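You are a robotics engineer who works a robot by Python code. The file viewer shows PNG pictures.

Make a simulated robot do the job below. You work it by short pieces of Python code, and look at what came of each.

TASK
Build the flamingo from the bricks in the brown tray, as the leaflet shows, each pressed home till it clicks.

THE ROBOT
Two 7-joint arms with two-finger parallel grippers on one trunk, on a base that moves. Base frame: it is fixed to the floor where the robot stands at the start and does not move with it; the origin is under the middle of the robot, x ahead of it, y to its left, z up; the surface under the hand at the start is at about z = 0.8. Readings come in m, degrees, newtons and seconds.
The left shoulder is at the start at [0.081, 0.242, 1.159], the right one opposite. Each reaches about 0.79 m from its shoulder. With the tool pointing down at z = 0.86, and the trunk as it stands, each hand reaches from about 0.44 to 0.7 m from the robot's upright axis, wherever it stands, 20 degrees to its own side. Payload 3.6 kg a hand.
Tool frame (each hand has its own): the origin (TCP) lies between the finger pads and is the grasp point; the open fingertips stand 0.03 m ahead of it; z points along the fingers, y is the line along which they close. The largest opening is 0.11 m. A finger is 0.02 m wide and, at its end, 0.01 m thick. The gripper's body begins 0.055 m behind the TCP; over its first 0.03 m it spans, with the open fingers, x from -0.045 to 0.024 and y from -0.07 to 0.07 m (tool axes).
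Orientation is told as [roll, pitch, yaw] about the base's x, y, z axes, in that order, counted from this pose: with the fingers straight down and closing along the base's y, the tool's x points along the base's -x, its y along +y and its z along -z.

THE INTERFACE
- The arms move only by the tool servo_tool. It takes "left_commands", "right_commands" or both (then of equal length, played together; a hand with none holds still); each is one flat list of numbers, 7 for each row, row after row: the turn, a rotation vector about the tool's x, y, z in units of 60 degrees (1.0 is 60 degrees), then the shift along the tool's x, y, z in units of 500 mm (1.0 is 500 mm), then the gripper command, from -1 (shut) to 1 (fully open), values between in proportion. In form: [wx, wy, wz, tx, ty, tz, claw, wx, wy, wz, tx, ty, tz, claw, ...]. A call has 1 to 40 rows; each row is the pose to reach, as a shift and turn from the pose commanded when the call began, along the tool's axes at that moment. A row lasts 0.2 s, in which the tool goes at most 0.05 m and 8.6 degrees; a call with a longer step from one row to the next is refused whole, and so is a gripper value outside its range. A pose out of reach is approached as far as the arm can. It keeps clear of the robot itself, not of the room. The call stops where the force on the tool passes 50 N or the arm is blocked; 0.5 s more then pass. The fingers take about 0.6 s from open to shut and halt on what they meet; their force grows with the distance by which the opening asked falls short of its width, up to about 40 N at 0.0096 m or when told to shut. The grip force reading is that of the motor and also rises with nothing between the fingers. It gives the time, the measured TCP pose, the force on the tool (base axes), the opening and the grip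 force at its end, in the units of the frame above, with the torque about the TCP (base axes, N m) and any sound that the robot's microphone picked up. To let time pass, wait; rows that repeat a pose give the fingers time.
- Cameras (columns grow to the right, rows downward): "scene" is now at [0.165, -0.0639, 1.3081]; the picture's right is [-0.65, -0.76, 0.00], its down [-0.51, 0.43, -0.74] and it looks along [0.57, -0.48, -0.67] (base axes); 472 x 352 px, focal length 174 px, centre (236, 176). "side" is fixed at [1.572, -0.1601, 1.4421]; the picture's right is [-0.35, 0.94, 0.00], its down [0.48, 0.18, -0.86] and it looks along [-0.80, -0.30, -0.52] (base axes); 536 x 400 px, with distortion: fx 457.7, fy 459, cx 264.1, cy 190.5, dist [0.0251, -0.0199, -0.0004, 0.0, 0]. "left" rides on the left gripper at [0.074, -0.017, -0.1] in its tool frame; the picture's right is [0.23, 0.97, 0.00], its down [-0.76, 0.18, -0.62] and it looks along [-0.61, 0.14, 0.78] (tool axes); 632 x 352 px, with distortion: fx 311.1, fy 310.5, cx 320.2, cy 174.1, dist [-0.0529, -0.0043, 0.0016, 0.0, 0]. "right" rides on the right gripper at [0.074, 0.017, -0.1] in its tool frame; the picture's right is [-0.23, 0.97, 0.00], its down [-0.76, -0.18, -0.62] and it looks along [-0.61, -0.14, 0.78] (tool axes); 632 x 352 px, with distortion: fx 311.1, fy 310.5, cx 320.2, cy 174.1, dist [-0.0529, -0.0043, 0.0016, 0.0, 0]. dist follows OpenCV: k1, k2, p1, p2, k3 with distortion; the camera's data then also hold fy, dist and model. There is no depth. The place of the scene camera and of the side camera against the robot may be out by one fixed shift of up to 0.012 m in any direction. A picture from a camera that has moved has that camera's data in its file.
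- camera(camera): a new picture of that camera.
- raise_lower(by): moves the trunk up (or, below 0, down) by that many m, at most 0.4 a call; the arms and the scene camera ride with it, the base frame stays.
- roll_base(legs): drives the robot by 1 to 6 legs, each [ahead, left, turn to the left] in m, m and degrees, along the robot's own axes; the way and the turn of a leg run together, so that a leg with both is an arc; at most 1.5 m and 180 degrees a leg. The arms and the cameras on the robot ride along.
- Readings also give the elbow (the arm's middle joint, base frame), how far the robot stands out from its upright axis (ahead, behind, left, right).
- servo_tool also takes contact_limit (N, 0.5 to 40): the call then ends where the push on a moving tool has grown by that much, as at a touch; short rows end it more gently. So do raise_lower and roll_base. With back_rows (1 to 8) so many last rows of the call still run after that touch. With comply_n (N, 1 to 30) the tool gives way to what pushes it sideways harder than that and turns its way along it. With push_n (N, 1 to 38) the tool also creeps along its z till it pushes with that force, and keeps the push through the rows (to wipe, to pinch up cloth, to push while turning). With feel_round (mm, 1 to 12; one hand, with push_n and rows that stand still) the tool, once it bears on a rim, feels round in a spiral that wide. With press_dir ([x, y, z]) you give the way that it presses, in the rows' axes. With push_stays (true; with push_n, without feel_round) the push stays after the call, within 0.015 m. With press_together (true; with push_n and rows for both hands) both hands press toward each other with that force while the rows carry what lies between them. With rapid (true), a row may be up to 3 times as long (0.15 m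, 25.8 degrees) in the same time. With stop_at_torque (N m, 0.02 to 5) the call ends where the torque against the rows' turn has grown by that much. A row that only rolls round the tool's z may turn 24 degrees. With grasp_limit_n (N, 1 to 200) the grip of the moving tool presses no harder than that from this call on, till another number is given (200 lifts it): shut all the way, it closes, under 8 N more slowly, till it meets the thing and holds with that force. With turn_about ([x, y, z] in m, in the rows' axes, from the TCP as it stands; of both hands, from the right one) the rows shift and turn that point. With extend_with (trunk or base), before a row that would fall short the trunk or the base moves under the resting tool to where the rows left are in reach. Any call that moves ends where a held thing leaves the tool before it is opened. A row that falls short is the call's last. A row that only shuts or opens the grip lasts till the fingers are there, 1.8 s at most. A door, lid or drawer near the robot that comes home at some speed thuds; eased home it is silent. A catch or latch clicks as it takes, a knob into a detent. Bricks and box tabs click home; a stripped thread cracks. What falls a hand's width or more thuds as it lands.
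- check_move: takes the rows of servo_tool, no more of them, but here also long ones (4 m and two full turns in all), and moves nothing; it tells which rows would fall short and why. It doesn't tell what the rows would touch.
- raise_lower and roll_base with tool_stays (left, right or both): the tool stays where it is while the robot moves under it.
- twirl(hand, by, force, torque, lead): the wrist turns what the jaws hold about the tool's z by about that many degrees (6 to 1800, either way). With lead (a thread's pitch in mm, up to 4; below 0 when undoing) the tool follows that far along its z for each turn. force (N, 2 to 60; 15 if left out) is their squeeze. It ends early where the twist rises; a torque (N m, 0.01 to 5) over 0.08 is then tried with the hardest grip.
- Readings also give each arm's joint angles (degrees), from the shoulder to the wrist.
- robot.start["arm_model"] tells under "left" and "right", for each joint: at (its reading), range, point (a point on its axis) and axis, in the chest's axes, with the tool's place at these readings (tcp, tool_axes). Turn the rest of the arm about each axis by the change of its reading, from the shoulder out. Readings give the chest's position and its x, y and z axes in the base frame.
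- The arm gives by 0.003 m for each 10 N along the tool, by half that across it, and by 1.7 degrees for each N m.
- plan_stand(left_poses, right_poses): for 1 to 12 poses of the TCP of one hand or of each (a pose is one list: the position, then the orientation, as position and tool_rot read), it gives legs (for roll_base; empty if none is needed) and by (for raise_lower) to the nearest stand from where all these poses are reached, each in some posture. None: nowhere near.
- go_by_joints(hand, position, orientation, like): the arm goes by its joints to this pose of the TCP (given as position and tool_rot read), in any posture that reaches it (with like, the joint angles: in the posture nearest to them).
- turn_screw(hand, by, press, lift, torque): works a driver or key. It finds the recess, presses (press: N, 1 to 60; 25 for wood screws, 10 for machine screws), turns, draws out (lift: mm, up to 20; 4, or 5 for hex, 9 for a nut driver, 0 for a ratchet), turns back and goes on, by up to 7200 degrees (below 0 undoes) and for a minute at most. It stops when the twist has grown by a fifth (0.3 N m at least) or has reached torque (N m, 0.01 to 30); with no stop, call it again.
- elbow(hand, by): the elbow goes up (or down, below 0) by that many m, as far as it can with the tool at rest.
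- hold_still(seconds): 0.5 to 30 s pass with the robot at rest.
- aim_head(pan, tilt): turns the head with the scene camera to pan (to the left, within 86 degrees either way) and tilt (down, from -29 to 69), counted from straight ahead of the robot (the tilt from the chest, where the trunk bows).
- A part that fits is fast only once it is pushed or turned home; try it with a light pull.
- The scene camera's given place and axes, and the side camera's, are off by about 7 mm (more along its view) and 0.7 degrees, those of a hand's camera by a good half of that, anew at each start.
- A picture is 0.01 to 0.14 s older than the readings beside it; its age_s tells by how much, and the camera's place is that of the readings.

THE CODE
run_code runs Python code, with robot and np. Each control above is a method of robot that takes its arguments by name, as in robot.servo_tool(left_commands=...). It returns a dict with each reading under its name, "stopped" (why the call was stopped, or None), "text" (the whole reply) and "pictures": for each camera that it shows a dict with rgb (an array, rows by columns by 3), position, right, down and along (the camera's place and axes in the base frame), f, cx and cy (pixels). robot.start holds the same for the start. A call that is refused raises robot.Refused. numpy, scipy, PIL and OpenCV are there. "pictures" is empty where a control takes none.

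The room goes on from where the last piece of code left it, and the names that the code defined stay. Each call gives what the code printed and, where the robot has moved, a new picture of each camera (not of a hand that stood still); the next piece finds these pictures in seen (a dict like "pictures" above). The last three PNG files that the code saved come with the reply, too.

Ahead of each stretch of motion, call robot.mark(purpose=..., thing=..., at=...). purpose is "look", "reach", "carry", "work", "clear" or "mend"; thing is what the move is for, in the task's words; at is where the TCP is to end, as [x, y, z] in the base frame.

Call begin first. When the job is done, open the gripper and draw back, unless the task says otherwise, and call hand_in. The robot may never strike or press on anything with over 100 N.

Request:
begin()

```text
The code runs in /workdir/runs/start0.
t: 0.0
left_position: [0.4102, -0.04, 1.0567]
left_tool_rot: [-0.1, 0.0, 0.1]
left_ft_force: [-0.3, 0.4, 0.3]
left_wrist_torque: [0.0, -0.01, -0.01]
left_grip_width: 0.11
left_grip_force: 0.0
left_joint angles: [119.7, 6.5, -95.0, 97.2, -102.7, 102.7, -123.0]
left_elbow: [0.3785, 0.2471, 1.2622]
right_position: [0.3199, -0.4088, 1.0129]
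right_tool_rot: [0.0, 0.0, 0.0]
right_ft_force: [0.6, 1.0, 0.8]
right_wrist_torque: [0.02, 0.02, -0.03]
right_grip_width: 0.11
right_grip_force: 0.0
right_joint angles: [13.8, 136.0, -22.6, 132.8, 136.1, -59.0, 36.3]
right_elbow: [0.0947, -0.4654, 1.3756]
trunk travel left (down, up): [-0.275, 0.488]
robot x, y, heading: [0.0009, -0.0026, 0.1]
stands out: [0.469, 0.272, 0.309, 0.541]
chest position: [0.0617, -0.0014, 1.1617]
chest axes: [[0.9852, 0.0, -0.1712], [0.0, 1.0, 0.0002], [0.1712, -0.0002, 0.9852]]
head pan, tilt: [-40.3, 42.1]
at 0 s; pictures: scene, right, left, side
```

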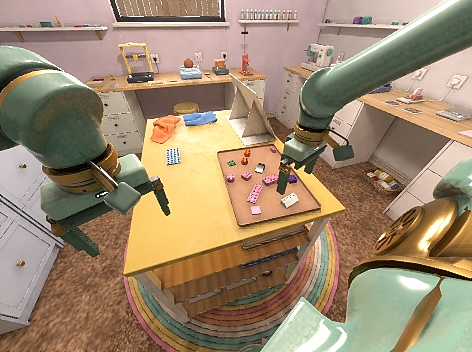

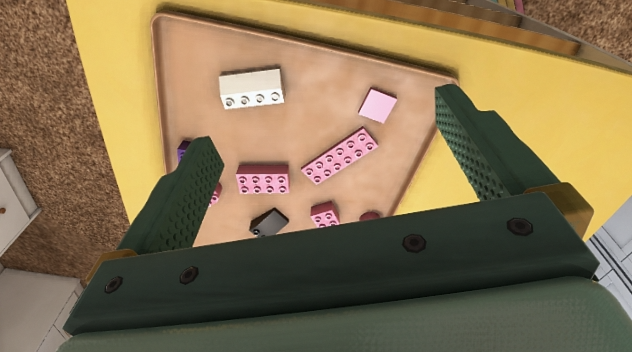

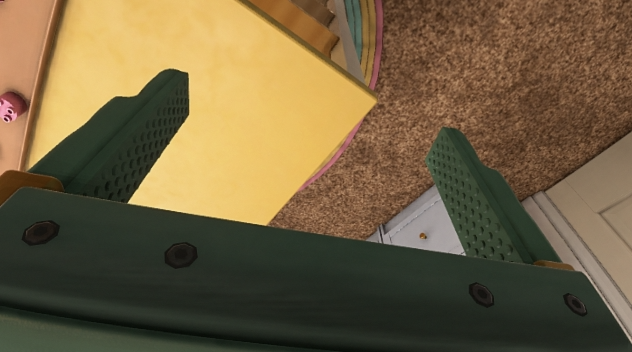

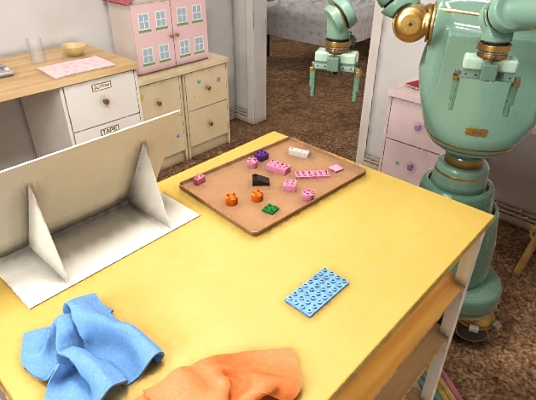

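```python
from PIL import Image
import numpy as np, cv2, os
S=robot.start
print(S.keys())
for k,p in S['pictures'].items():
    print(k,{a:(b if a!='rgb' else b.shape) for a,b in p.items()})
def up(rgb,name,box=None,s=3):
    im=Image.fromarray(rgb)
    if box: im=im.crop(box)
    im=im.resize((int(im.width*s),int(im.height*s)),Image.LANCZOS); im.save(name)
up(S['pictures']['scene']['rgb'],'a.png',(120,40,360,290),5)
up(S['pictures']['side']['rgb'],'b.png',(160,120,390,330),5)
up(S['pictures']['right']['rgb'],'c.png',(140,0,480,260),4)
print(S['arm_model'])
print(os.getcwd(), os.listdir('.'))
```

```text
dict_keys(['stopped', 'text', 't', 'left_position', 'left_tool_rot', 'left_ft_force', 'left_wrist_torque', 'left_grip_width', 'left_grip_force', 'left_joint angles', 'left_elbow', 'right_position', 'right_tool_rot', 'right_ft_force', 'right_wrist_torque', 'right_grip_width', 'right_grip_force', 'right_joint angles', 'right_elbow', 'trunk travel left (down, up)', 'robot x, y, heading', 'stands out', 'chest position', 'chest axes', 'head pan, tilt', 'pictures', 'arm_model'])
scene {'position': array([ 0.165 , -0.0639,  1.3081]), 'right': array([-6.466e-01, -7.628e-01,  2.000e-04]), 'down': array([-0.5117,  0.4336, -0.7417]), 'along': array([ 0.5657, -0.4797, -0.6707]), 'f': 173.5, 'cx': 236.0, 'cy': 176.0, 'age_s': 0.102, 'rgb': (352, 472, 3)}
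right {'position': array([ 0.2463, -0.3921,  1.1151]), 'right': array([ 0.2268,  0.974 , -0.0012]), 'down': array([ 0.7613, -0.1764,  0.624 ]), 'along': array([ 0.6075, -0.1425, -0.7814]), 'f': 311.1, 'cx': 320.2, 'cy': 174.1, 'fy': 310.5, 'dist': array([-0.0529, -0.0043,  0.0016,  0.    ,  0.    ]), 'model': 'radial', 'age_s': 0.076, 'rgb': (352, 632, 3)}
left {'position': array([ 0.3373, -0.0565,  1.1579]), 'right': array([-2.262e-01,  9.741e-01, -1.000e-04]), 'down': array([0.7619, 0.1769, 0.6231]), 'along': array([ 0.6069,  0.1409, -0.7821]), 'f': 311.1, 'cx': 320.2, 'cy': 174.1, 'fy': 310.5, 'dist': array([-0.0529, -0.0043,  0.0016,  0.    ,  0.    ]), 'model': 'radial', 'age_s': 0.082, 'rgb': (352, 632, 3)}
side {'position': array([ 1.572 , -0.1601,  1.4421]), 'right': array([-0.3525,  0.9358,  0.    ]), 'down': array([ 0.4846,  0.1826, -0.8555]), 'along': array([-0.8005, -0.3016, -0.5179]), 'f': 457.7, 'cx': 264.1, 'cy': 190.5, 'fy': 459.0, 'dist': array([ 0.0251, -0.0199, -0.0004,  0.    ,  0.    ]), 'model': 'radial', 'age_s': 0.092, 'rgb': (400, 536, 3)}
{'left': {'at': [119.68, 6.51, -94.96, 97.19, -102.73, 102.7, -123.05], 'range': [[-66.0, 170.0], [-23.0, 147.0], [-147.0, 147.0], [2.0, 144.0], [-164.0, 164.0], [-164.0, 164.0], [-172.0, 172.0]], 'point': [[0.0194, 0.1739, 0.0002], [0.0194, 0.2419, 0.0002], [0.1002, 0.2525, 0.0462], [0.2928, 0.2484, 0.1532], [0.3212, 0.1563, 0.16], [0.3274, -0.0388, 0.1442], [0.3369, -0.0389, 0.09]], 'axis': [[0.0, -1.0, 0.0002], [-0.4956, 0.0001, 0.8686], [-0.863, -0.1134, -0.4923], [0.4852, 0.0857, -0.8702], [-0.0318, 0.9963, 0.0804], [0.6296, 0.4724, 0.6169], [-0.1713, 0.0006, 0.9852]], 'slides': [False, False, False, False, False, False, False], 'tcp': [0.36, -0.0389, -0.043], 'tool_axes': [[-0.9852, 0.0001, -0.1713], [0.0003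, 1.0, -0.0006], [0.1713, -0.0006, -0.9852]]}, 'right': {'at': [13.79, 136.04, -22.55, 132.82, 136.14, -59.02, 36.27], 'range': [[-66.0, 170.0], [-23.0, 147.0], [-147.0, 147.0], [2.0, 144.0], [-164.0, 164.0], [-164.0, 164.0], [-172.0, 172.0]], 'point': [[0.0194, -0.1735, 0.0002], [0.0194, -0.2415, 0.0002], [0.0033, -0.3065, 0.0657], [-0.0062, -0.4661, 0.2172], [0.0848, -0.4616, 0.1851], [0.2457, -0.4089, 0.0866], [0.2551, -0.4089, 0.0324]], 'axis': [[0.0, -1.0, 0.0002], [-0.9711, 0.0, -0.2388], [-0.1719, -0.694, 0.6991], [0.2194, 0.6649, 0.714], [0.8213, 0.2692, -0.503], [0.5898, -0.6985, -0.4052], [0.1712, 0.0, -0.9852]], 'slides': [False, False, False, False, False, False, False], 'tcp': [0.2782, -0.4089, -0.1006], 'tool_axes': [[-0.9852, 0.0008, -0.1712], [0.0008, 1.0, 0.0001], [0.1712, 0.0, -0.9852]]}}
/workdir/runs/start0 ['now.json', '.link', '.new', 'a.png', '.mark', 'c.png', '.shown', 'printed.txt', 'pics', 'b.png']
at 0 s; pictures: a.png, b.png, c.png
```

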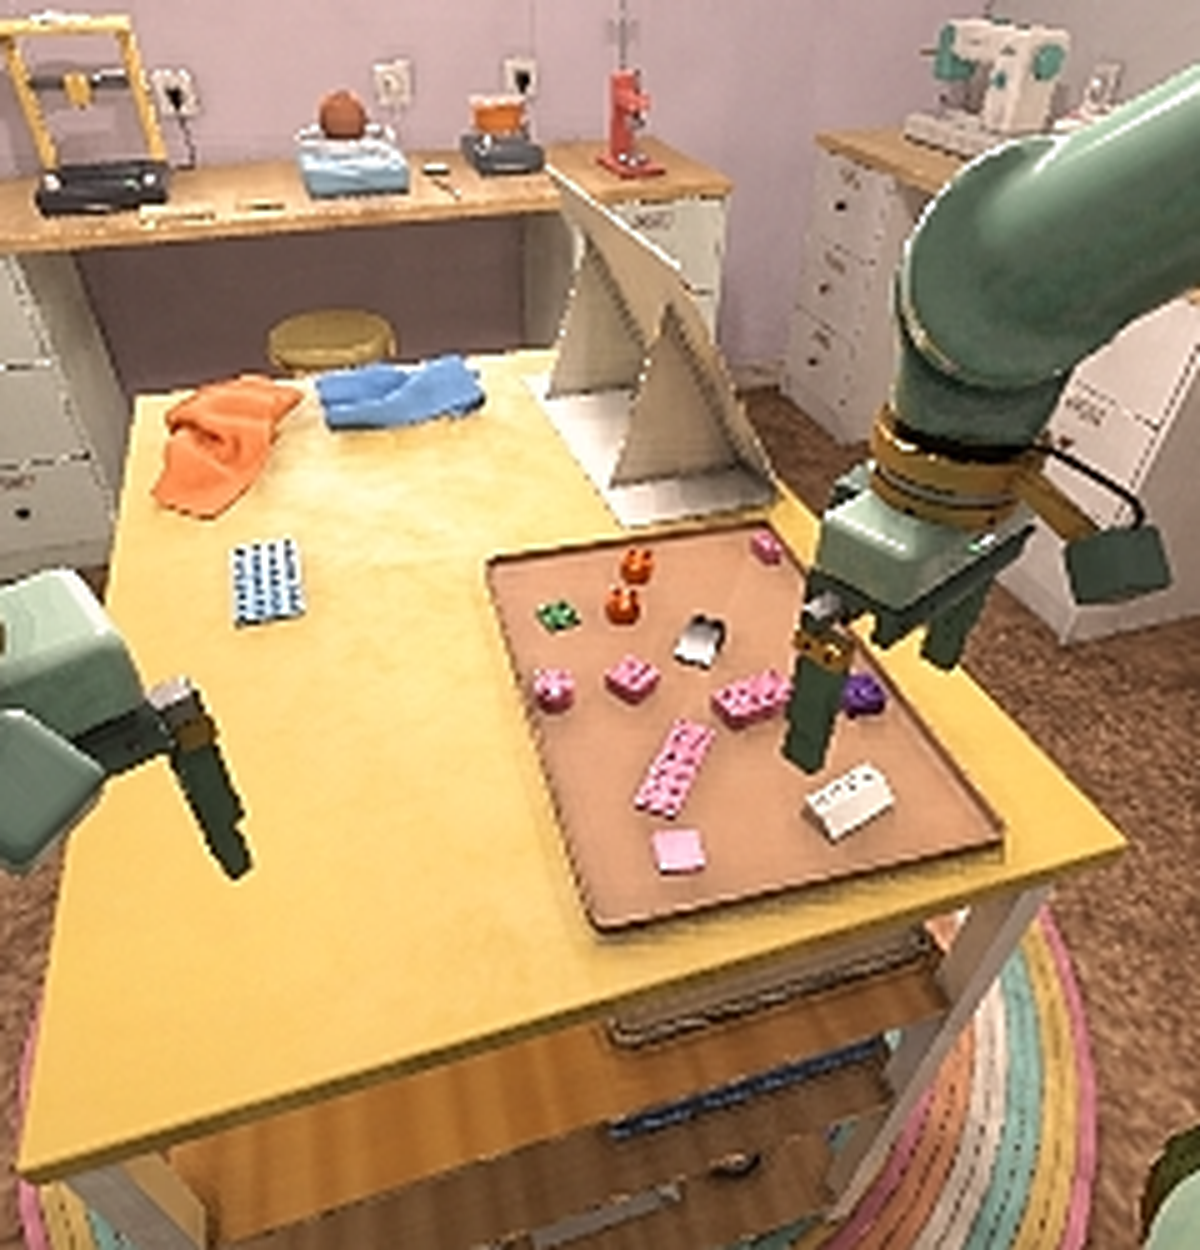

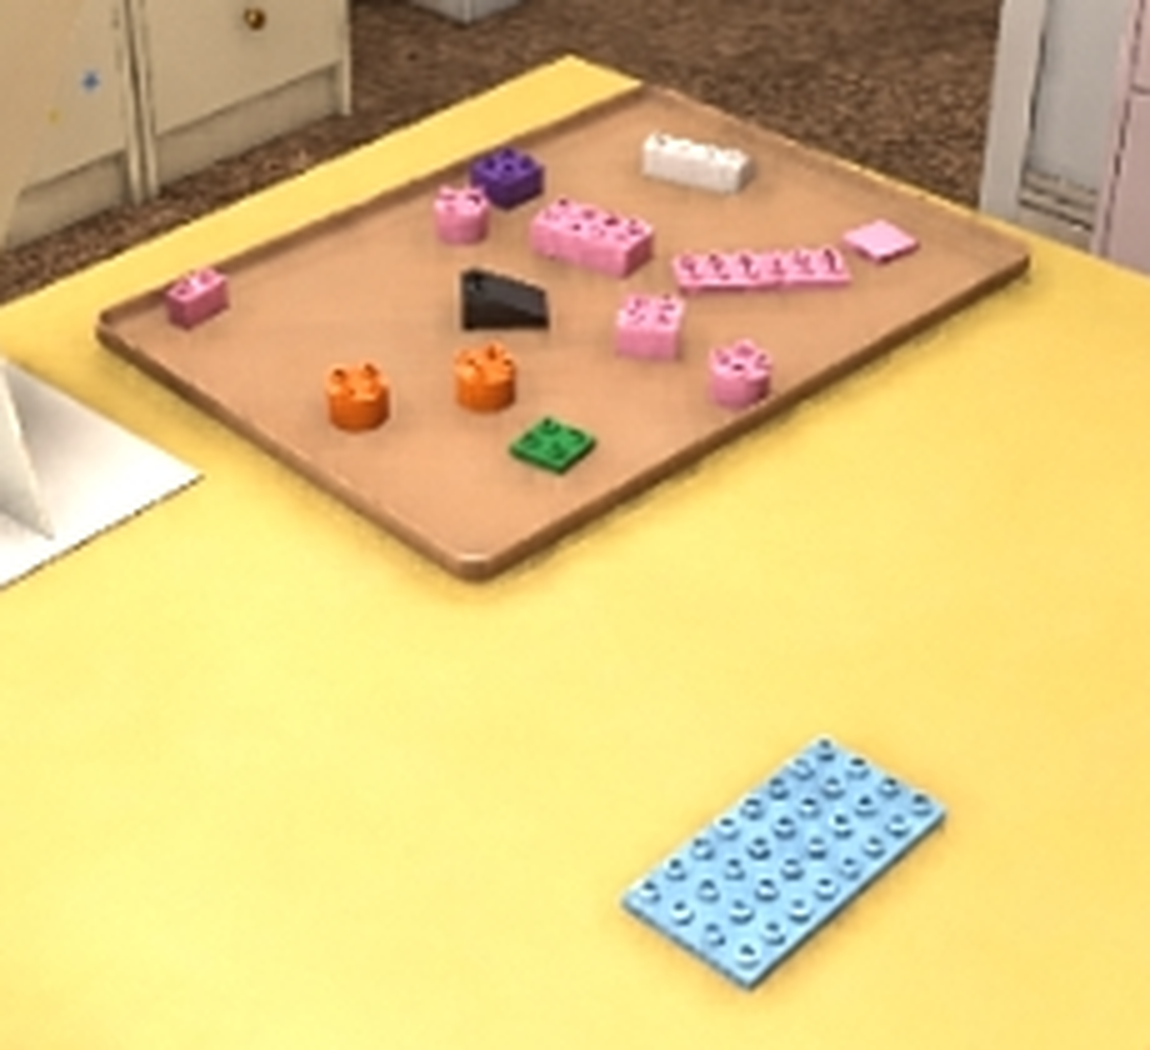

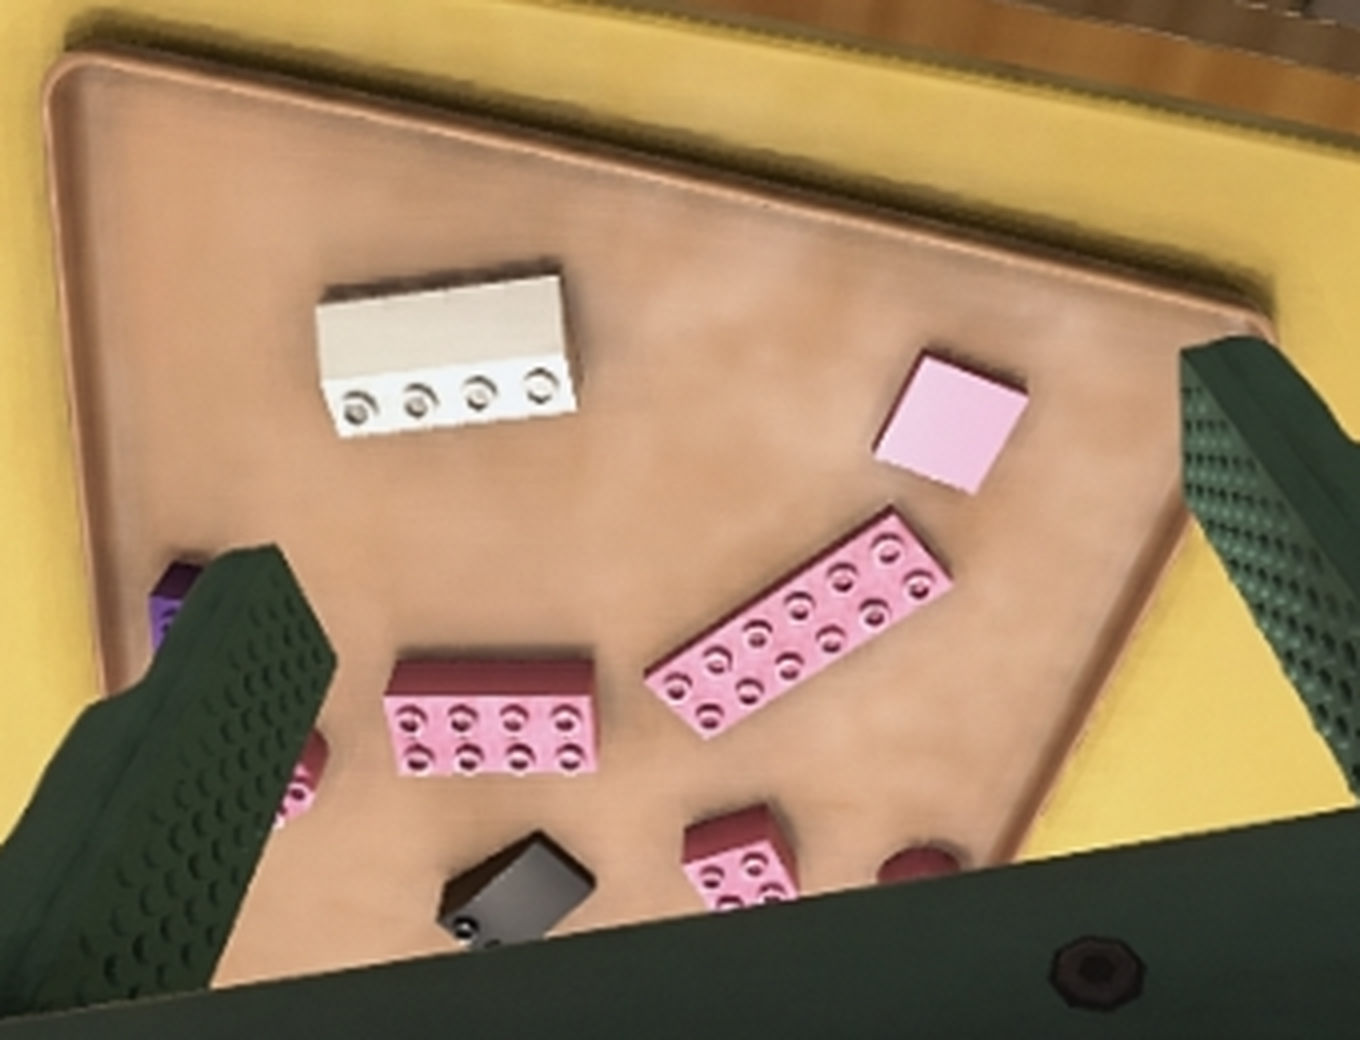

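```python
def Kd(p):
    K=np.array([[p['f'],0,p['cx']],[0,p.get('fy',p['f']),p['cy']],[0,0,1.]])
    d=np.array(p.get('dist',np.zeros(5)),float)
    return K,d
def Rc(p):
    R=np.array([p['right'],p['down'],p['along']],float).T
    u,s,vt=np.linalg.svd(R); return u@vt
def ray(p,u,v):
    K,d=Kd(p)
    x=cv2.undistortPoints(np.array([[[u,v]]],float),K,d)[0,0]
    r=Rc(p)@np.array([x[0],x[1],1]); return np.array(p['position'],float), r/np.linalg.norm(r)
def onz(p,u,v,z):
    o,r=ray(p,u,v); return o+r*(z-o[2])/r[2]
def proj(p,X):
    K,d=Kd(p); X=np.atleast_2d(np.array(X,float))
    Y=(X-np.array(p['position']))@Rc(p)
    return cv2.projectPoints(Y,np.zeros(3),np.zeros(3),K,d)[0][:,0]
def tri(obs):
    A=np.zeros((3,3));b=np.zeros(3)
    for p,u,v in obs:
        o,r=ray(p,u,v);M=np.eye(3)-np.outer(r,r);A+=M;b+=M@o
    X=np.linalg.solve(A,b)
    return X,[np.round(proj(p,X)[0]-[u,v],1) for p,u,v in obs]
np.set_printoptions(precision=4,suppress=True,linewidth=150)
P0=S['pictures'];sc,sd,rt=P0['scene'],P0['side'],P0['right']
a=lambda x,y:(sc,120+x/5-.5,40+y/5-.5)
b=lambda x,y:(sd,160+x/5-.5,120+y/5-.5)
c=lambda x,y:(rt,140+x/4-.5,y/4-.5)
print('table corner R',tri([a(1125,845),b(570,55)]))
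print('table corner L',tri([a(20,1170),(sd,493,214)]), onz(P0['left'],377,97,0.8))
print('plate',tri([a(268,580),b(785,858)]))
print('tile',tri([a(680,850),b(881,240),c(950,425)]))
print('tray fl',tri([a(487,562),b(475,565)]))
print('tray fr',tri([a(768,522),b(100,322)]))
print('tray nl',tri([a(598,928),b(1028,255)]))
print('stand base corner',tri([a(622,527),b(203,477)]))
print('stand top',tri([a(680,268),(sd,180,110)]))
for n,q in dict(tblfarL=a(137,397),tblfarR=a(552,352),standfar=a(525,378),standnearR=a(778,500)).items(): print(n,onz(*q,0.8))
up(sd['rgb'],'b.png',(0,80,270,350),4)
up(sc['rgb'],'a.png',None,3)
```

```text
table corner R (array([ 0.2059, -0.6332,  0.7967]), [array([ 2.2, -2.2]), array([1.9, 2.6])])
table corner L (array([0.4868, 0.0466, 0.8036]), [array([ 3.9, -1.9]), array([4.2, 0. ])]) [0.4804 0.0487 0.8   ]
plate (array([ 0.9108, -0.292 ,  0.8046]), [array([ 1.3, -0.9]), array([3.5, 2. ])])
tile (array([ 0.4072, -0.3688,  0.809 ]), [array([ 1.8, -1.5]), array([2.9, 1.8]), array([-1.5,  1.2])])
tray fl (array([ 0.7878, -0.4724,  0.8126]), [array([ 1.1, -1.2]), array([2.7, 2.4])])
tray fr (array([ 0.6543, -0.7463,  0.8121]), [array([ 0.7, -0.9]), array([1.3, 1.8])])
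tray nl (array([ 0.3974, -0.2851,  0.81  ]), [array([ 2.5, -2.2]), array([3.3, 1.9])])
stand base corner (array([ 0.7581, -0.6293,  0.8045]), [array([ 0.9, -1.1]), array([2. , 2.3])])
stand top (array([ 0.7409, -0.6699,  1.065 ]), [array([ 0.5, -1. ]), array([0.9, 2. ])])
tblfarL [ 1.4346 -0.3386  0.8   ]
tblfarR [ 1.1905 -0.873   0.8   ]
standfar [ 1.1409 -0.7837  0.8   ]
standnearR [ 0.6859 -0.7973  0.8   ]
at 0 s; pictures: b.png, a.png
```

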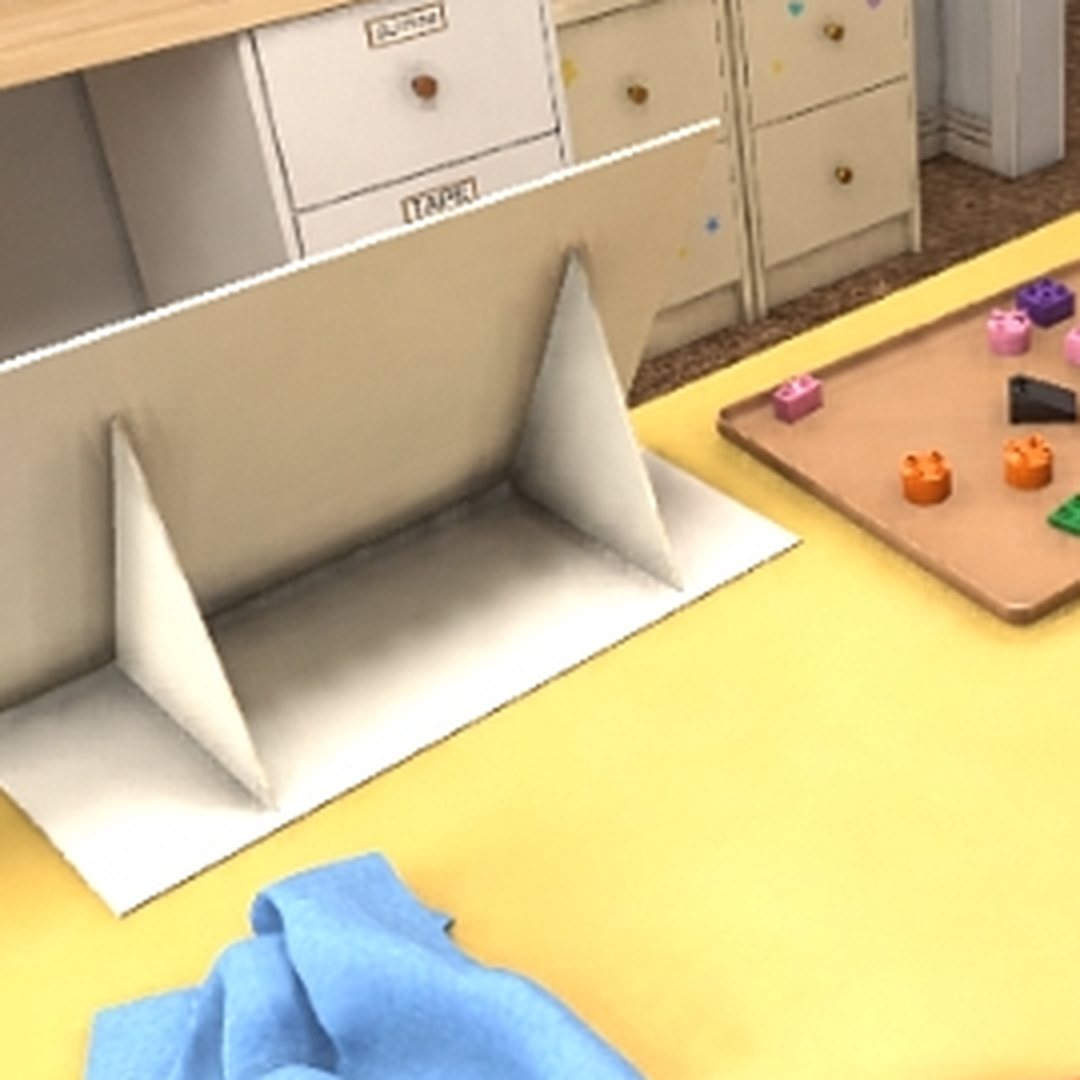

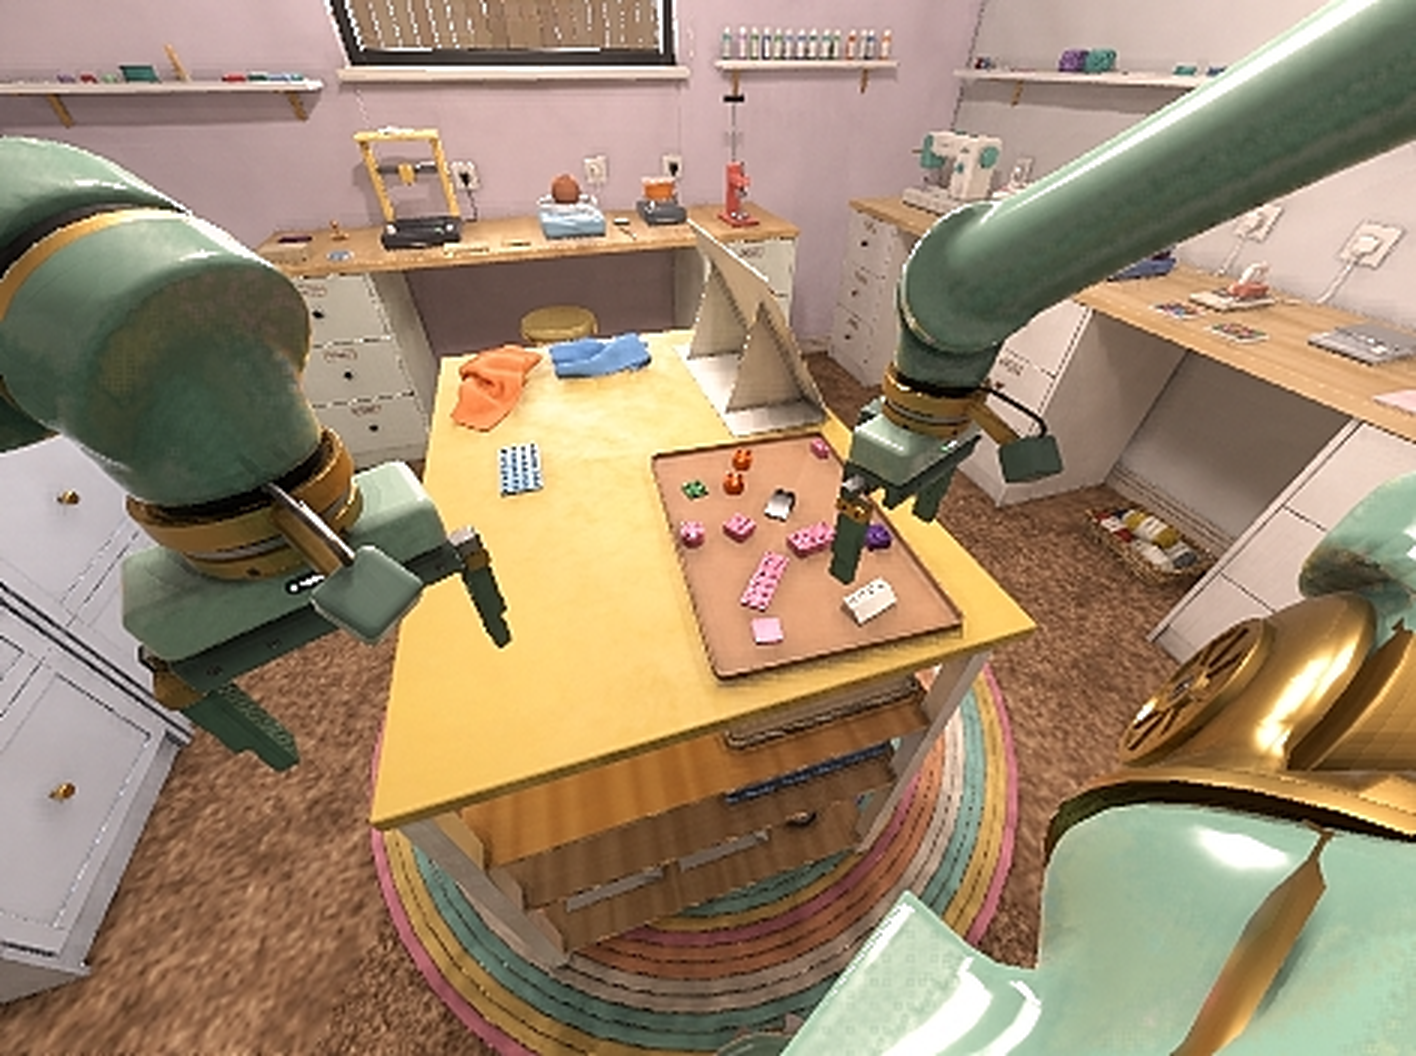

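```python
C0=np.array([0.485,0.047]); th=np.radians(-22.3)
U=np.array([np.cos(th),np.sin(th)]); V=np.array([np.sin(th),-np.cos(th)])
def ab(X): d=np.array(X[:2])-C0; return np.round([d@U,d@V],3)
def xy(a_,b_): return C0+a_*U+b_*V
for n,(x,y,z) in dict(deskR_near=(1146,637,0),deskR_far=(1000,507,0),deskR_far2=(832,360,0),basket=(1120,560,0),leftcab=(195,740,0),leftcab2=(85,995,0),backdesk=(430,450,0),legR=(860,850,0),legL=(565,960,0)).items():
    X=onz(sc,x/3,y/3,z); print(n,X,ab(X))
for n,(x,y,z) in dict(drawers=(229,143,0),door=(256,124,0),pink=(383,175,0),stool=(516,272,0),wheel=(480,340,0)).items():
    X=onz(sd,x,y,z); print(n,X,ab(X))
print(ab([0,0]))
for n,X in dict(R=[.2059,-.6332],farL=[1.4346,-.3386],sb=[.7581,-.6293],st=[.7409,-.6699],sf=[1.1409,-.7837],snr=[.6859,-.7973]).items(): print(n,ab(X))
for yaw in (-22,):
    print(robot.plan_stand(right_poses=[[0.91,-0.29,0.83,0,0,yaw],[0.91,-0.29,1.0,0,0,yaw],[0.41,-0.37,0.83,0,0,yaw],[0.70,-0.6,0.83,0,0,yaw],[0.45,-0.6,0.83,0,0,yaw]]))
    print(robot.plan_stand(left_poses=[[0.91,-0.29,0.83,0,0,yaw],[0.91,-0.29,1.0,0,0,yaw],[0.41,-0.37,0.83,0,0,yaw],[0.70,-0.6,0.83,0,0,yaw],[0.45,-0.6,0.83,0,0,yaw]]))
up(sd['rgb'],'b.png',None,2.5)
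```

```text
deskR_near [ 0.0294 -1.6966  0.    ] [0.24  1.786]
deskR_far [ 0.6215 -1.9528  0.    ] [0.885 1.798]
deskR_far2 [ 1.9146 -2.4946  0.    ] [2.287 1.809]
basket [ 0.2059 -1.9943  0.    ] [0.516 1.994]
leftcab [1.5021 0.5394 0.    ] [ 0.754 -0.841]
leftcab2 [1.0269 0.741  0.    ] [ 0.238 -0.848]
backdesk [ 2.4737 -0.3847  0.    ] [ 2.004 -0.355]
legR [ 0.2348 -0.5668  0.    ] [0.001 0.663]
legL [0.489  0.0274 0.    ] [0.011 0.017]
drawers [-1.1941 -1.4773  0.    ] [-0.975  2.047]
door [-1.5919 -1.4212  0.    ] [-1.364  2.146]
pink [-1.1063 -0.3519  0.    ] [-1.321  0.973]
stool [-0.3849  0.3629  0.    ] [-0.925  0.038]
wheel [0.1047 0.1962 0.    ] [-0.408  0.006]
[-0.431  0.228]
R [-0.     0.735]
farL [ 1.025 -0.004]
sb [0.509 0.522]
st [0.509 0.566]
sf [0.922 0.52 ]
snr [0.506 0.705]
{'stopped': None, 'text': 'legs: [[0.15, 0.0, 0.0], [0.0, 0.0, 30.0]]\nby: -0.2', 'legs': [[0.15, 0.0, 0.0], [0.0, 0.0, 30.0]], 'by': -0.2, 'pictures': {}}
{'stopped': None, 'text': 'legs: [[0.15, 0.0, 0.0], [0.0, 0.0, -90.0]]\nby: -0.1', 'legs': [[0.15, 0.0, 0.0], [0.0, 0.0, -90.0]], 'by': -0.1, 'pictures': {}}
at 0 s; pictures: scene, side, b.png
```

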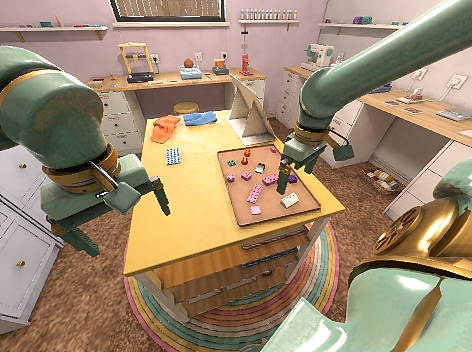

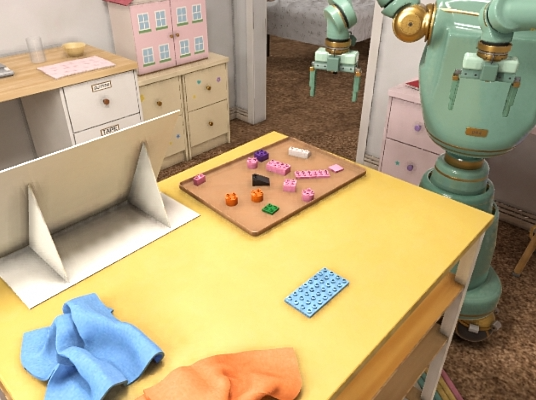

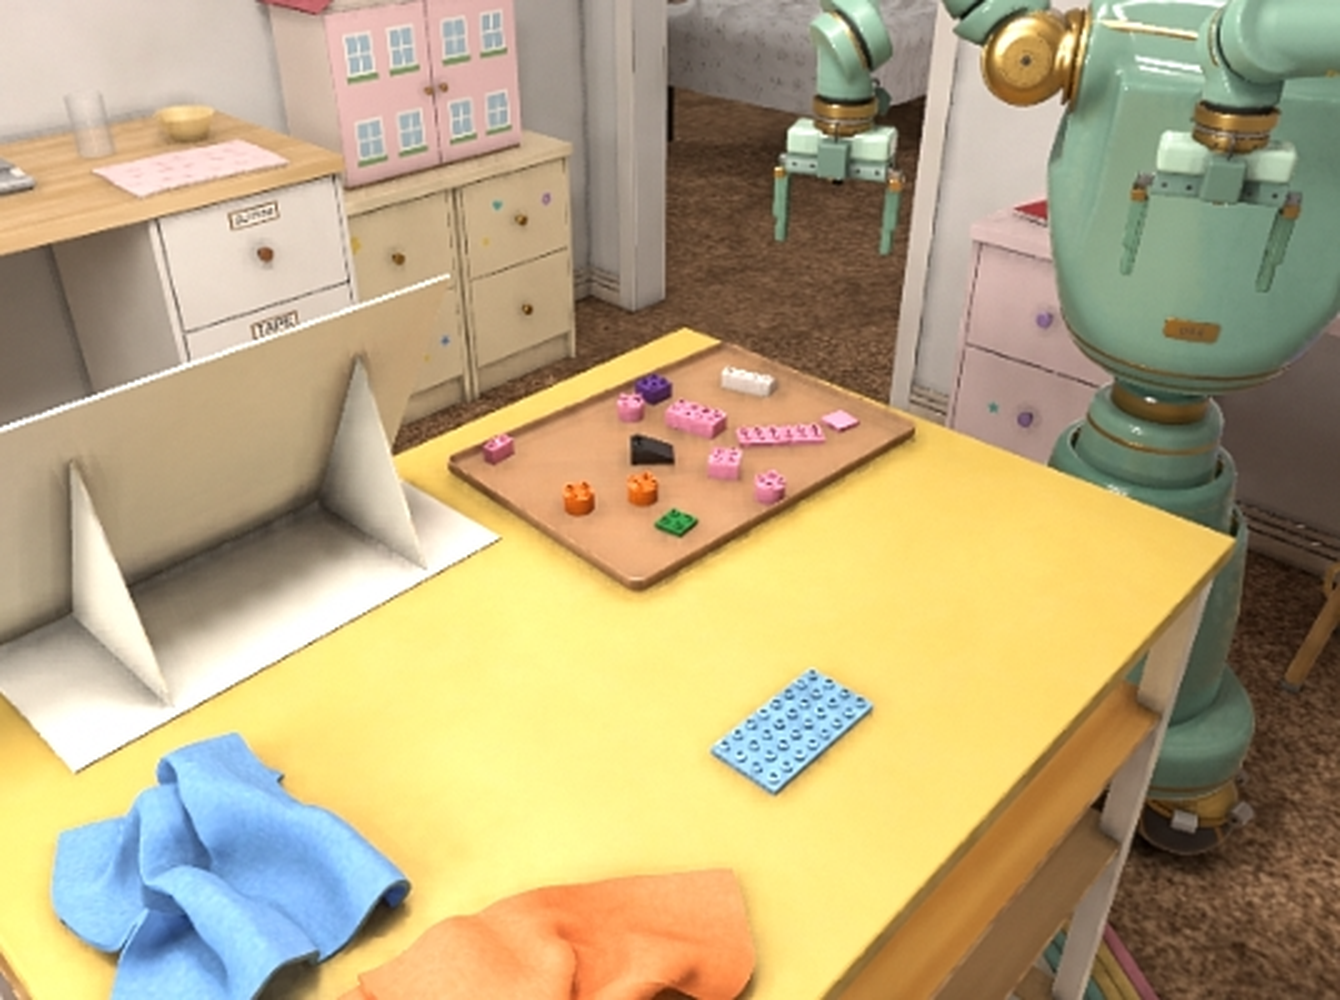

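```python
from scipy.spatial.transform import Rotation as Rot, Slerp
R0=np.diag([-1.,1,-1])
def Rrpy(r): return Rot.from_euler('xyz',r,degrees=True).as_matrix()@R0
def rpyR(R): return Rot.from_matrix(R@R0).as_euler('xyz',degrees=True)
ST=dict(S); LOG=[]
def upd(r):
    for k,v in r.items():
        if k!='pictures': ST[k]=v
    LOG.append({k:v for k,v in r.items() if k!='pictures'})
    return r
def pose(h): return np.array(ST[h+'_position'],float),Rrpy(ST[h+'_tool_rot'])
def legs_to(pts,start=None):
    x,y,h=start if start is not None else ST['robot x, y, heading']; out=[]
    for X,Y,H in pts:
        t=np.radians(H-h); hr=np.radians(h)
        d=np.array([[np.cos(hr),np.sin(hr)],[-np.sin(hr),np.cos(hr)]])@np.array([X-x,Y-y])
        if abs(t)>1e-4: d=np.linalg.solve(np.array([[np.sin(t),-(1-np.cos(t))],[1-np.cos(t),np.sin(t)]])/t,d)
        out.append([float(d[0]),float(d[1]),float(H-h)]); x,y,h=X,Y,H
    return out
w1=xy(-0.37,1.1); w2=xy(0.3,1.27)
L=legs_to([(w1[0],w1[1],0.1),(w2[0],w2[1],22.7)]); print(L)
lh=xy(0.62,1.01)
robot.mark(purpose='look',thing='leaflet',at=[float(lh[0]),float(lh[1]),1.057])
r=upd(robot.roll_base(legs=L)); print(r['text'])
r=upd(robot.aim_head(pan=12,tilt=30)); print(r['text'])
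```

```text
[[-0.2770736154611863, -0.8272495867309754, 0.0], [0.46610146496104216, -0.5165199390597911, 22.599999999999998]]
t: 12.1
left_position: [0.6739, -1.1078, 1.0604]
left_tool_rot: [0.1, -0.2, 22.7]
left_ft_force: [-0.3, 0.1, -0.7]
left_wrist_torque: [0.0, 0.0, 0.02]
left_grip_width: 0.11
left_grip_force: 0.1
left_joint angles: [119.0, 9.6, -95.3, 98.6, -102.7, 102.0, -124.4]
left_elbow: [0.5269, -0.8412, 1.2567]
right_position: [0.7324, -1.4856, 1.0158]
right_tool_rot: [0.1, 0.0, 22.9]
right_ft_force: [-0.8, -0.5, 0.7]
right_wrist_torque: [-0.01, 0.0, 0.0]
right_grip_width: 0.11
right_grip_force: 0.0
right_joint angles: [10.6, 137.5, -18.0, 133.3, 136.9, -58.8, 39.1]
right_elbow: [0.5566, -1.6092, 1.3833]
trunk travel left (down, up): [-0.275, 0.488]
robot x, y, heading: [0.2862, -1.231, 22.5]
stands out: [0.466, 0.28, 0.299, 0.555]
chest position: [0.3366, -1.2252, 1.1641]
chest axes: [[0.9086, 0.3849, -0.162], [-0.3877, 0.9217, 0.0152], [0.1552, 0.049, 0.9867]]
head pan, tilt: [-40.3, 42.1]
t: 13.7
left_position: [0.6736, -1.1074, 1.0603]
left_tool_rot: [0.2, -0.1, 22.7]
left_ft_force: [0.1, 0.9, 0.6]
left_wrist_torque: [-0.01, 0.02, 0.03]
left_grip_width: 0.11
left_grip_force: 0.1
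left_joint angles: [119.1, 9.7, -95.3, 98.8, -102.7, 102.0, -124.3]
left_elbow: [0.5261, -0.8409, 1.2594]
right_position: [0.7323, -1.4831, 1.0145]
right_tool_rot: [0.2, 0.0, 22.8]
right_ft_force: [0.8, 0.7, -0.6]
right_wrist_torque: [0.0, -0.02, -0.01]
right_grip_width: 0.11
right_grip_force: 0.0
right_joint angles: [10.5, 137.5, -18.0, 133.6, 136.7, -58.5, 39.4]
right_elbow: [0.5566, -1.6092, 1.3833]
trunk travel left (down, up): [-0.275, 0.488]
robot x, y, heading: [0.2861, -1.2309, 22.5]
stands out: [0.466, 0.28, 0.299, 0.556]
chest position: [0.3371, -1.2252, 1.164]
chest axes: [[0.9086, 0.3848, -0.1626], [-0.3876, 0.9217, 0.0154], [0.1558, 0.049, 0.9866]]
head pan, tilt: [11.9, 30.0]
at 14 s; pictures: scene, right, left, side
```

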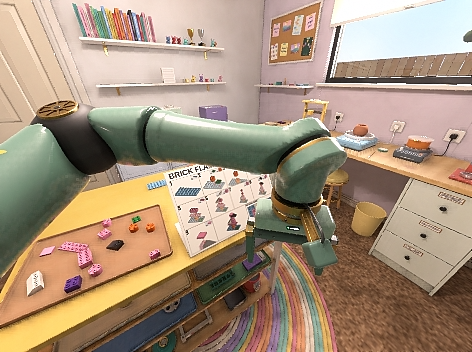

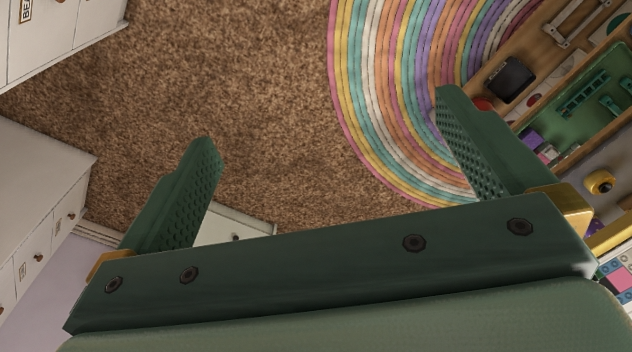

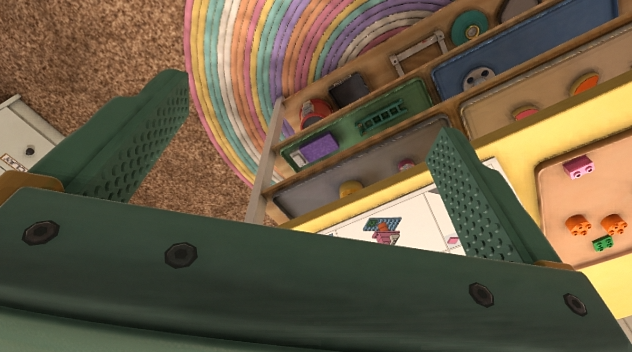

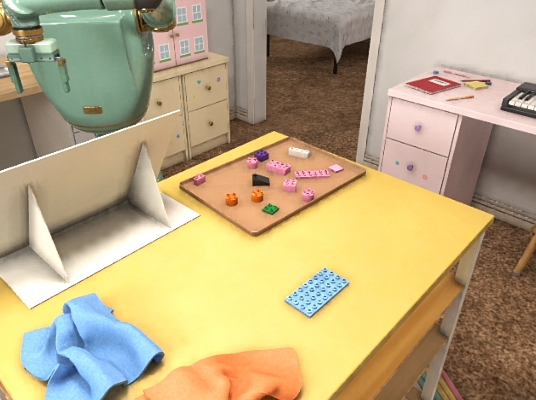

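```python
P1=dict(seen)
up(P1['scene']['rgb'],'a.png',(150,150,300,270),8)
def rows_for(h,wps,grip=None,step=0.045,ang=8.0,start=None,hold=0,long=False):
    """wps: list of (p,R,g); smooth rows in the tool axes of start"""
    p0,Rr=start if start is not None else pose(h)
    rows=[];pa,Ra=p0,Rr; ga=GR[h]
    for w in wps:
        pb,Rb=np.array(w[0],float),w[1]; gb=w[2] if len(w)>2 and w[2] is not None else ga
        st=w[3] if len(w)>3 else step
        rv=Rot.from_matrix(Ra.T@Rb).as_rotvec()
        n=1 if long else max(1,int(np.ceil(max(np.linalg.norm(pb-pa)/st,np.degrees(np.linalg.norm(rv))/ang)-1e-9)))
        for i in range(1,n+1):
            s=i/n; p=pa+(pb-pa)*s; R=Ra@Rot.from_rotvec(rv*s).as_matrix()
            rows.append(list(Rot.from_matrix(Rr.T@R).as_rotvec()/np.radians(60))+list(Rr.T@(p-p0)/0.5)+[ga+(gb-ga)*s])
        pa,Ra,ga=pb,Rb,gb
    rows+= [rows[-1]]*hold
    return rows
GR={'left':1.0,'right':1.0}
flat=lambda rows:[float(x) for r in rows for x in r]
def check(h,wps,**k):
    return robot.check_move(**{h+'_commands':flat(rows_for(h,wps,**k))})['text']
# camera-in-tool
CT={}
for h in ('left','right'):
    p=P0[h]; pt,Rt=np.array(S[h+'_position']),Rrpy(S[h+'_tool_rot'])
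    CT[h]=(Rt.T@(p['position']-pt),Rt.T@Rc(p)); print(h,CT[h])
def campose(h,p,R):
    c=dict(P0[h]); c['position']=np.array(p)+R@CT[h][0]; M=R@CT[h][1]
    c['right'],c['down'],c['along']=M[:,0],M[:,1],M[:,2]; return c
LC=np.array([[*xy(.509,.566),1.065],[*xy(.922,.566),1.065],[*xy(.922,.70),.805],[*xy(.509,.70),.805]])
print(proj(P1['scene'],LC))
```

```text
left (array([ 0.0729, -0.0165, -0.1012]), array([[ 0.2245, -0.7622, -0.6072],
       [ 0.9745,  0.1745,  0.1412],
       [-0.0016, -0.6234,  0.7819]]))
right (array([ 0.0736,  0.0167, -0.1022]), array([[-0.2268, -0.7613, -0.6075],
       [ 0.9739, -0.1764, -0.1425],
       [ 0.0013, -0.624 ,  0.7814]]))
[[167.2644 171.1187]
 [261.8664 146.7964]
 [277.3877 208.3695]
 [192.1904 251.0124]]
at 14 s; pictures: a.png
```

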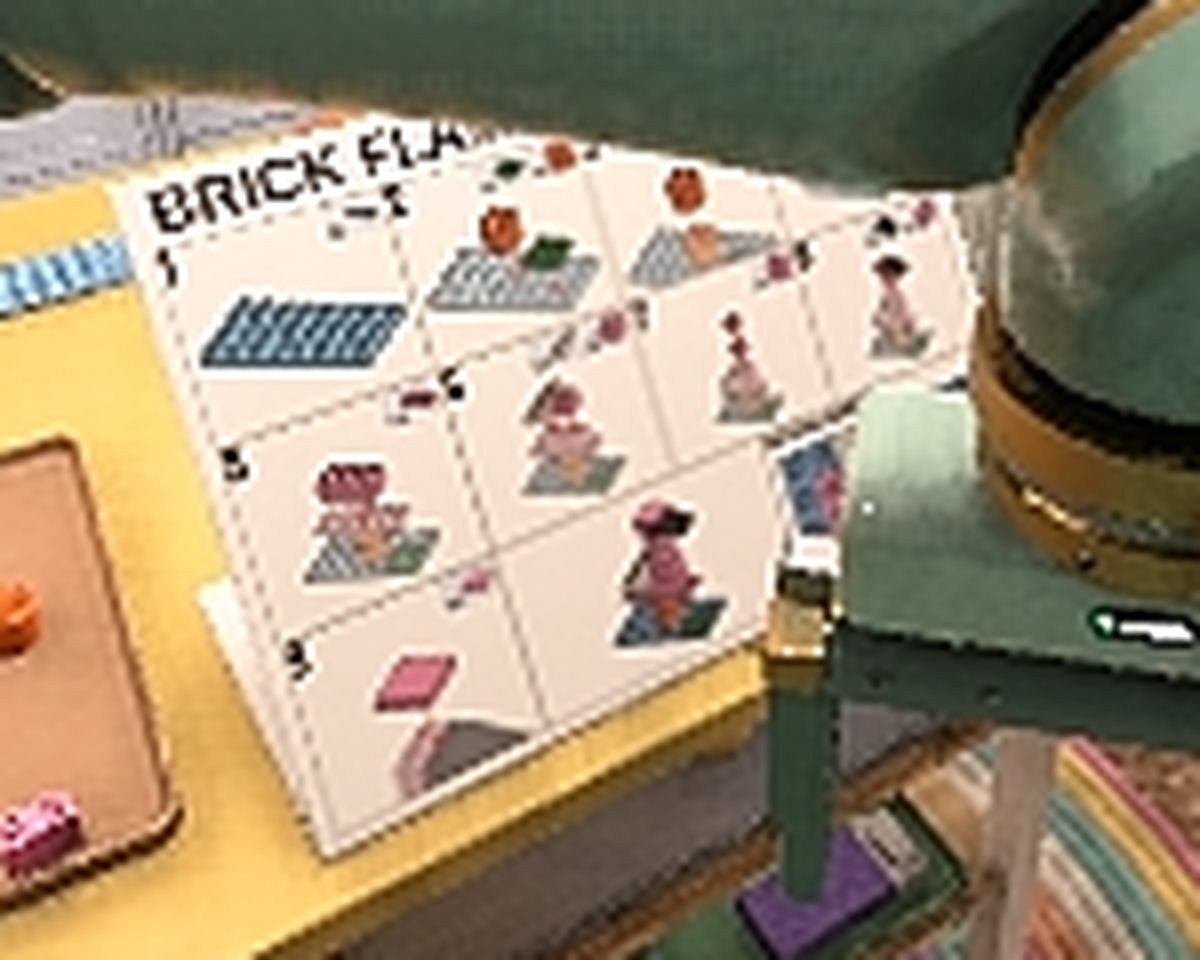

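```python
TL=np.array([*xy(.505,.566),1.065]); ex=np.array([*U,0]); ey=LC[3]-LC[0]; HL=np.linalg.norm(ey); ey/=HL
nn=np.cross(ey,ex); print(HL,nn)
def viewleaf(sx,sy,d,h='left',wu=315,wv=112):
    Rcam=np.array([-ex,-ey,-nn]).T
    tgt=TL+sx*ex+sy*ey
    o=tgt-Rcam@np.array([(wu-320.2)/311*d,(wv-174.1)/311*d,d])
    R=Rcam@CT[h][1].T; return o-R@CT[h][0],R
VW=[viewleaf(.11,.115,.23),viewleaf(.31,.115,.23),viewleaf(.31,.215,.21),viewleaf(.13,.23,.21)]
for p,R in VW: print(p,ab(p),rpyR(R))
print(check('left',VW,long=True))
```

```text
0.2924995726492604 [-0.3373 -0.8224  0.4581]
[ 0.7881 -0.8257  1.0473] [0.612 0.692] [  5.6617 -23.5363  53.5272]
[ 0.9731 -0.9016  1.0473] [0.812 0.692] [  5.6617 -23.5363  53.5272]
[ 0.9621 -0.9294  0.9457] [0.812 0.722] [  5.6617 -23.5363  53.5272]
[ 0.7929 -0.8674  0.9324] [0.632 0.729] [  5.6617 -23.5363  53.5272]
left hand would fall short: row 2, 3, 4 (row 2: the arm is stretched; short by 0.087 m and 0.0 degrees; another posture of the arm reaches the last pose; with extend_with the robot looks for a place from which the rows are in reach)
at 14 s; pictures: scene, side
```

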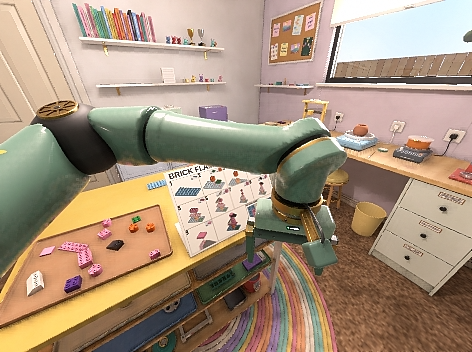

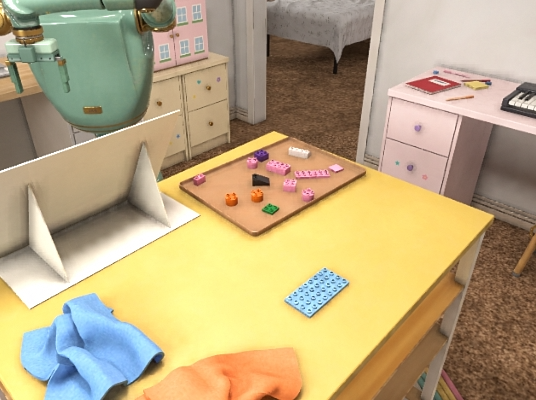

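```python
def move(h,wps,show=True,kw={},**k):
    rows=rows_for(h,wps,**k)
    assert len(rows)<=40,len(rows)
    r=upd(robot.servo_tool(**{h+'_commands':flat(rows)},**kw))
    GR[h]=rows[-1][6]
    if show: brief(h,r)
    return r
def brief(h,r):
    print('t',r['t'],'stop',r['stopped'],'pos',r[h+'_position'],'rot',r[h+'_tool_rot'],'F',r[h+'_ft_force'],'T',r[h+'_wrist_torque'],'w',r[h+'_grip_width'],'gf',r[h+'_grip_force'])
    known=tuple(k+':' for k in S.keys())
    for l in r['text'].split('\n'):
        if not l.startswith(known): print('  >>',l)
def mark(purpose,thing,at): robot.mark(purpose=purpose,thing=thing,at=[float(x) for x in at])
mark('look','leaflet',VW[0][0])
r=move('left',[VW[0]],step=0.035,ang=6)
LV=[robot.camera(camera='left')['pictures']['left']]
def rect(p,name,s=4000,box=(-.02,-.02,.44,.31)):
    xs=np.arange(box[0],box[2],1/s); ys=np.arange(box[1],box[3],1/s)
    X,Y=np.meshgrid(xs,ys); W=TL+X[...,None]*ex+Y[...,None]*ey
    uv=projf(p,W.reshape(-1,3)).reshape(*X.shape,2).astype(np.float32)
    im=cv2.remap(p['rgb'],uv[...,0],uv[...,1],cv2.INTER_LANCZOS4); Image.fromarray(im).save(name); return im
def projf(p,X):
    K,d=Kd(p); Y=(np.atleast_2d(X)-np.array(p['position']))@Rc(p)
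    x=Y[:,0]/Y[:,2]; y=Y[:,1]/Y[:,2]; r2=x*x+y*y; k=1+d[0]*r2+d[1]*r2*r2
    xd=x*k+2*d[2]*x*y+d[3]*(r2+2*x*x); yd=y*k+d[2]*(r2+2*y*y)+2*d[3]*x*y
    return np.c_[K[0,0]*xd+K[0,2],K[1,1]*yd+K[1,2]]
_=rect(LV[0],'a.png',5000,(-.02,0,.26,.22))
```

```text
t 16.6 stop None pos [0.7882, -0.824, 1.0433] rot [5.6, -23.5, 53.7] F [-0.1, 0.2, -0.4] T [-0.01, 0.0, 0.02] w 0.11 gf 0.1
  >> left joints allow a turn about the tool's z of: [50.0, -310.0]
at 17 s; pictures: scene, left, side, a.png
```

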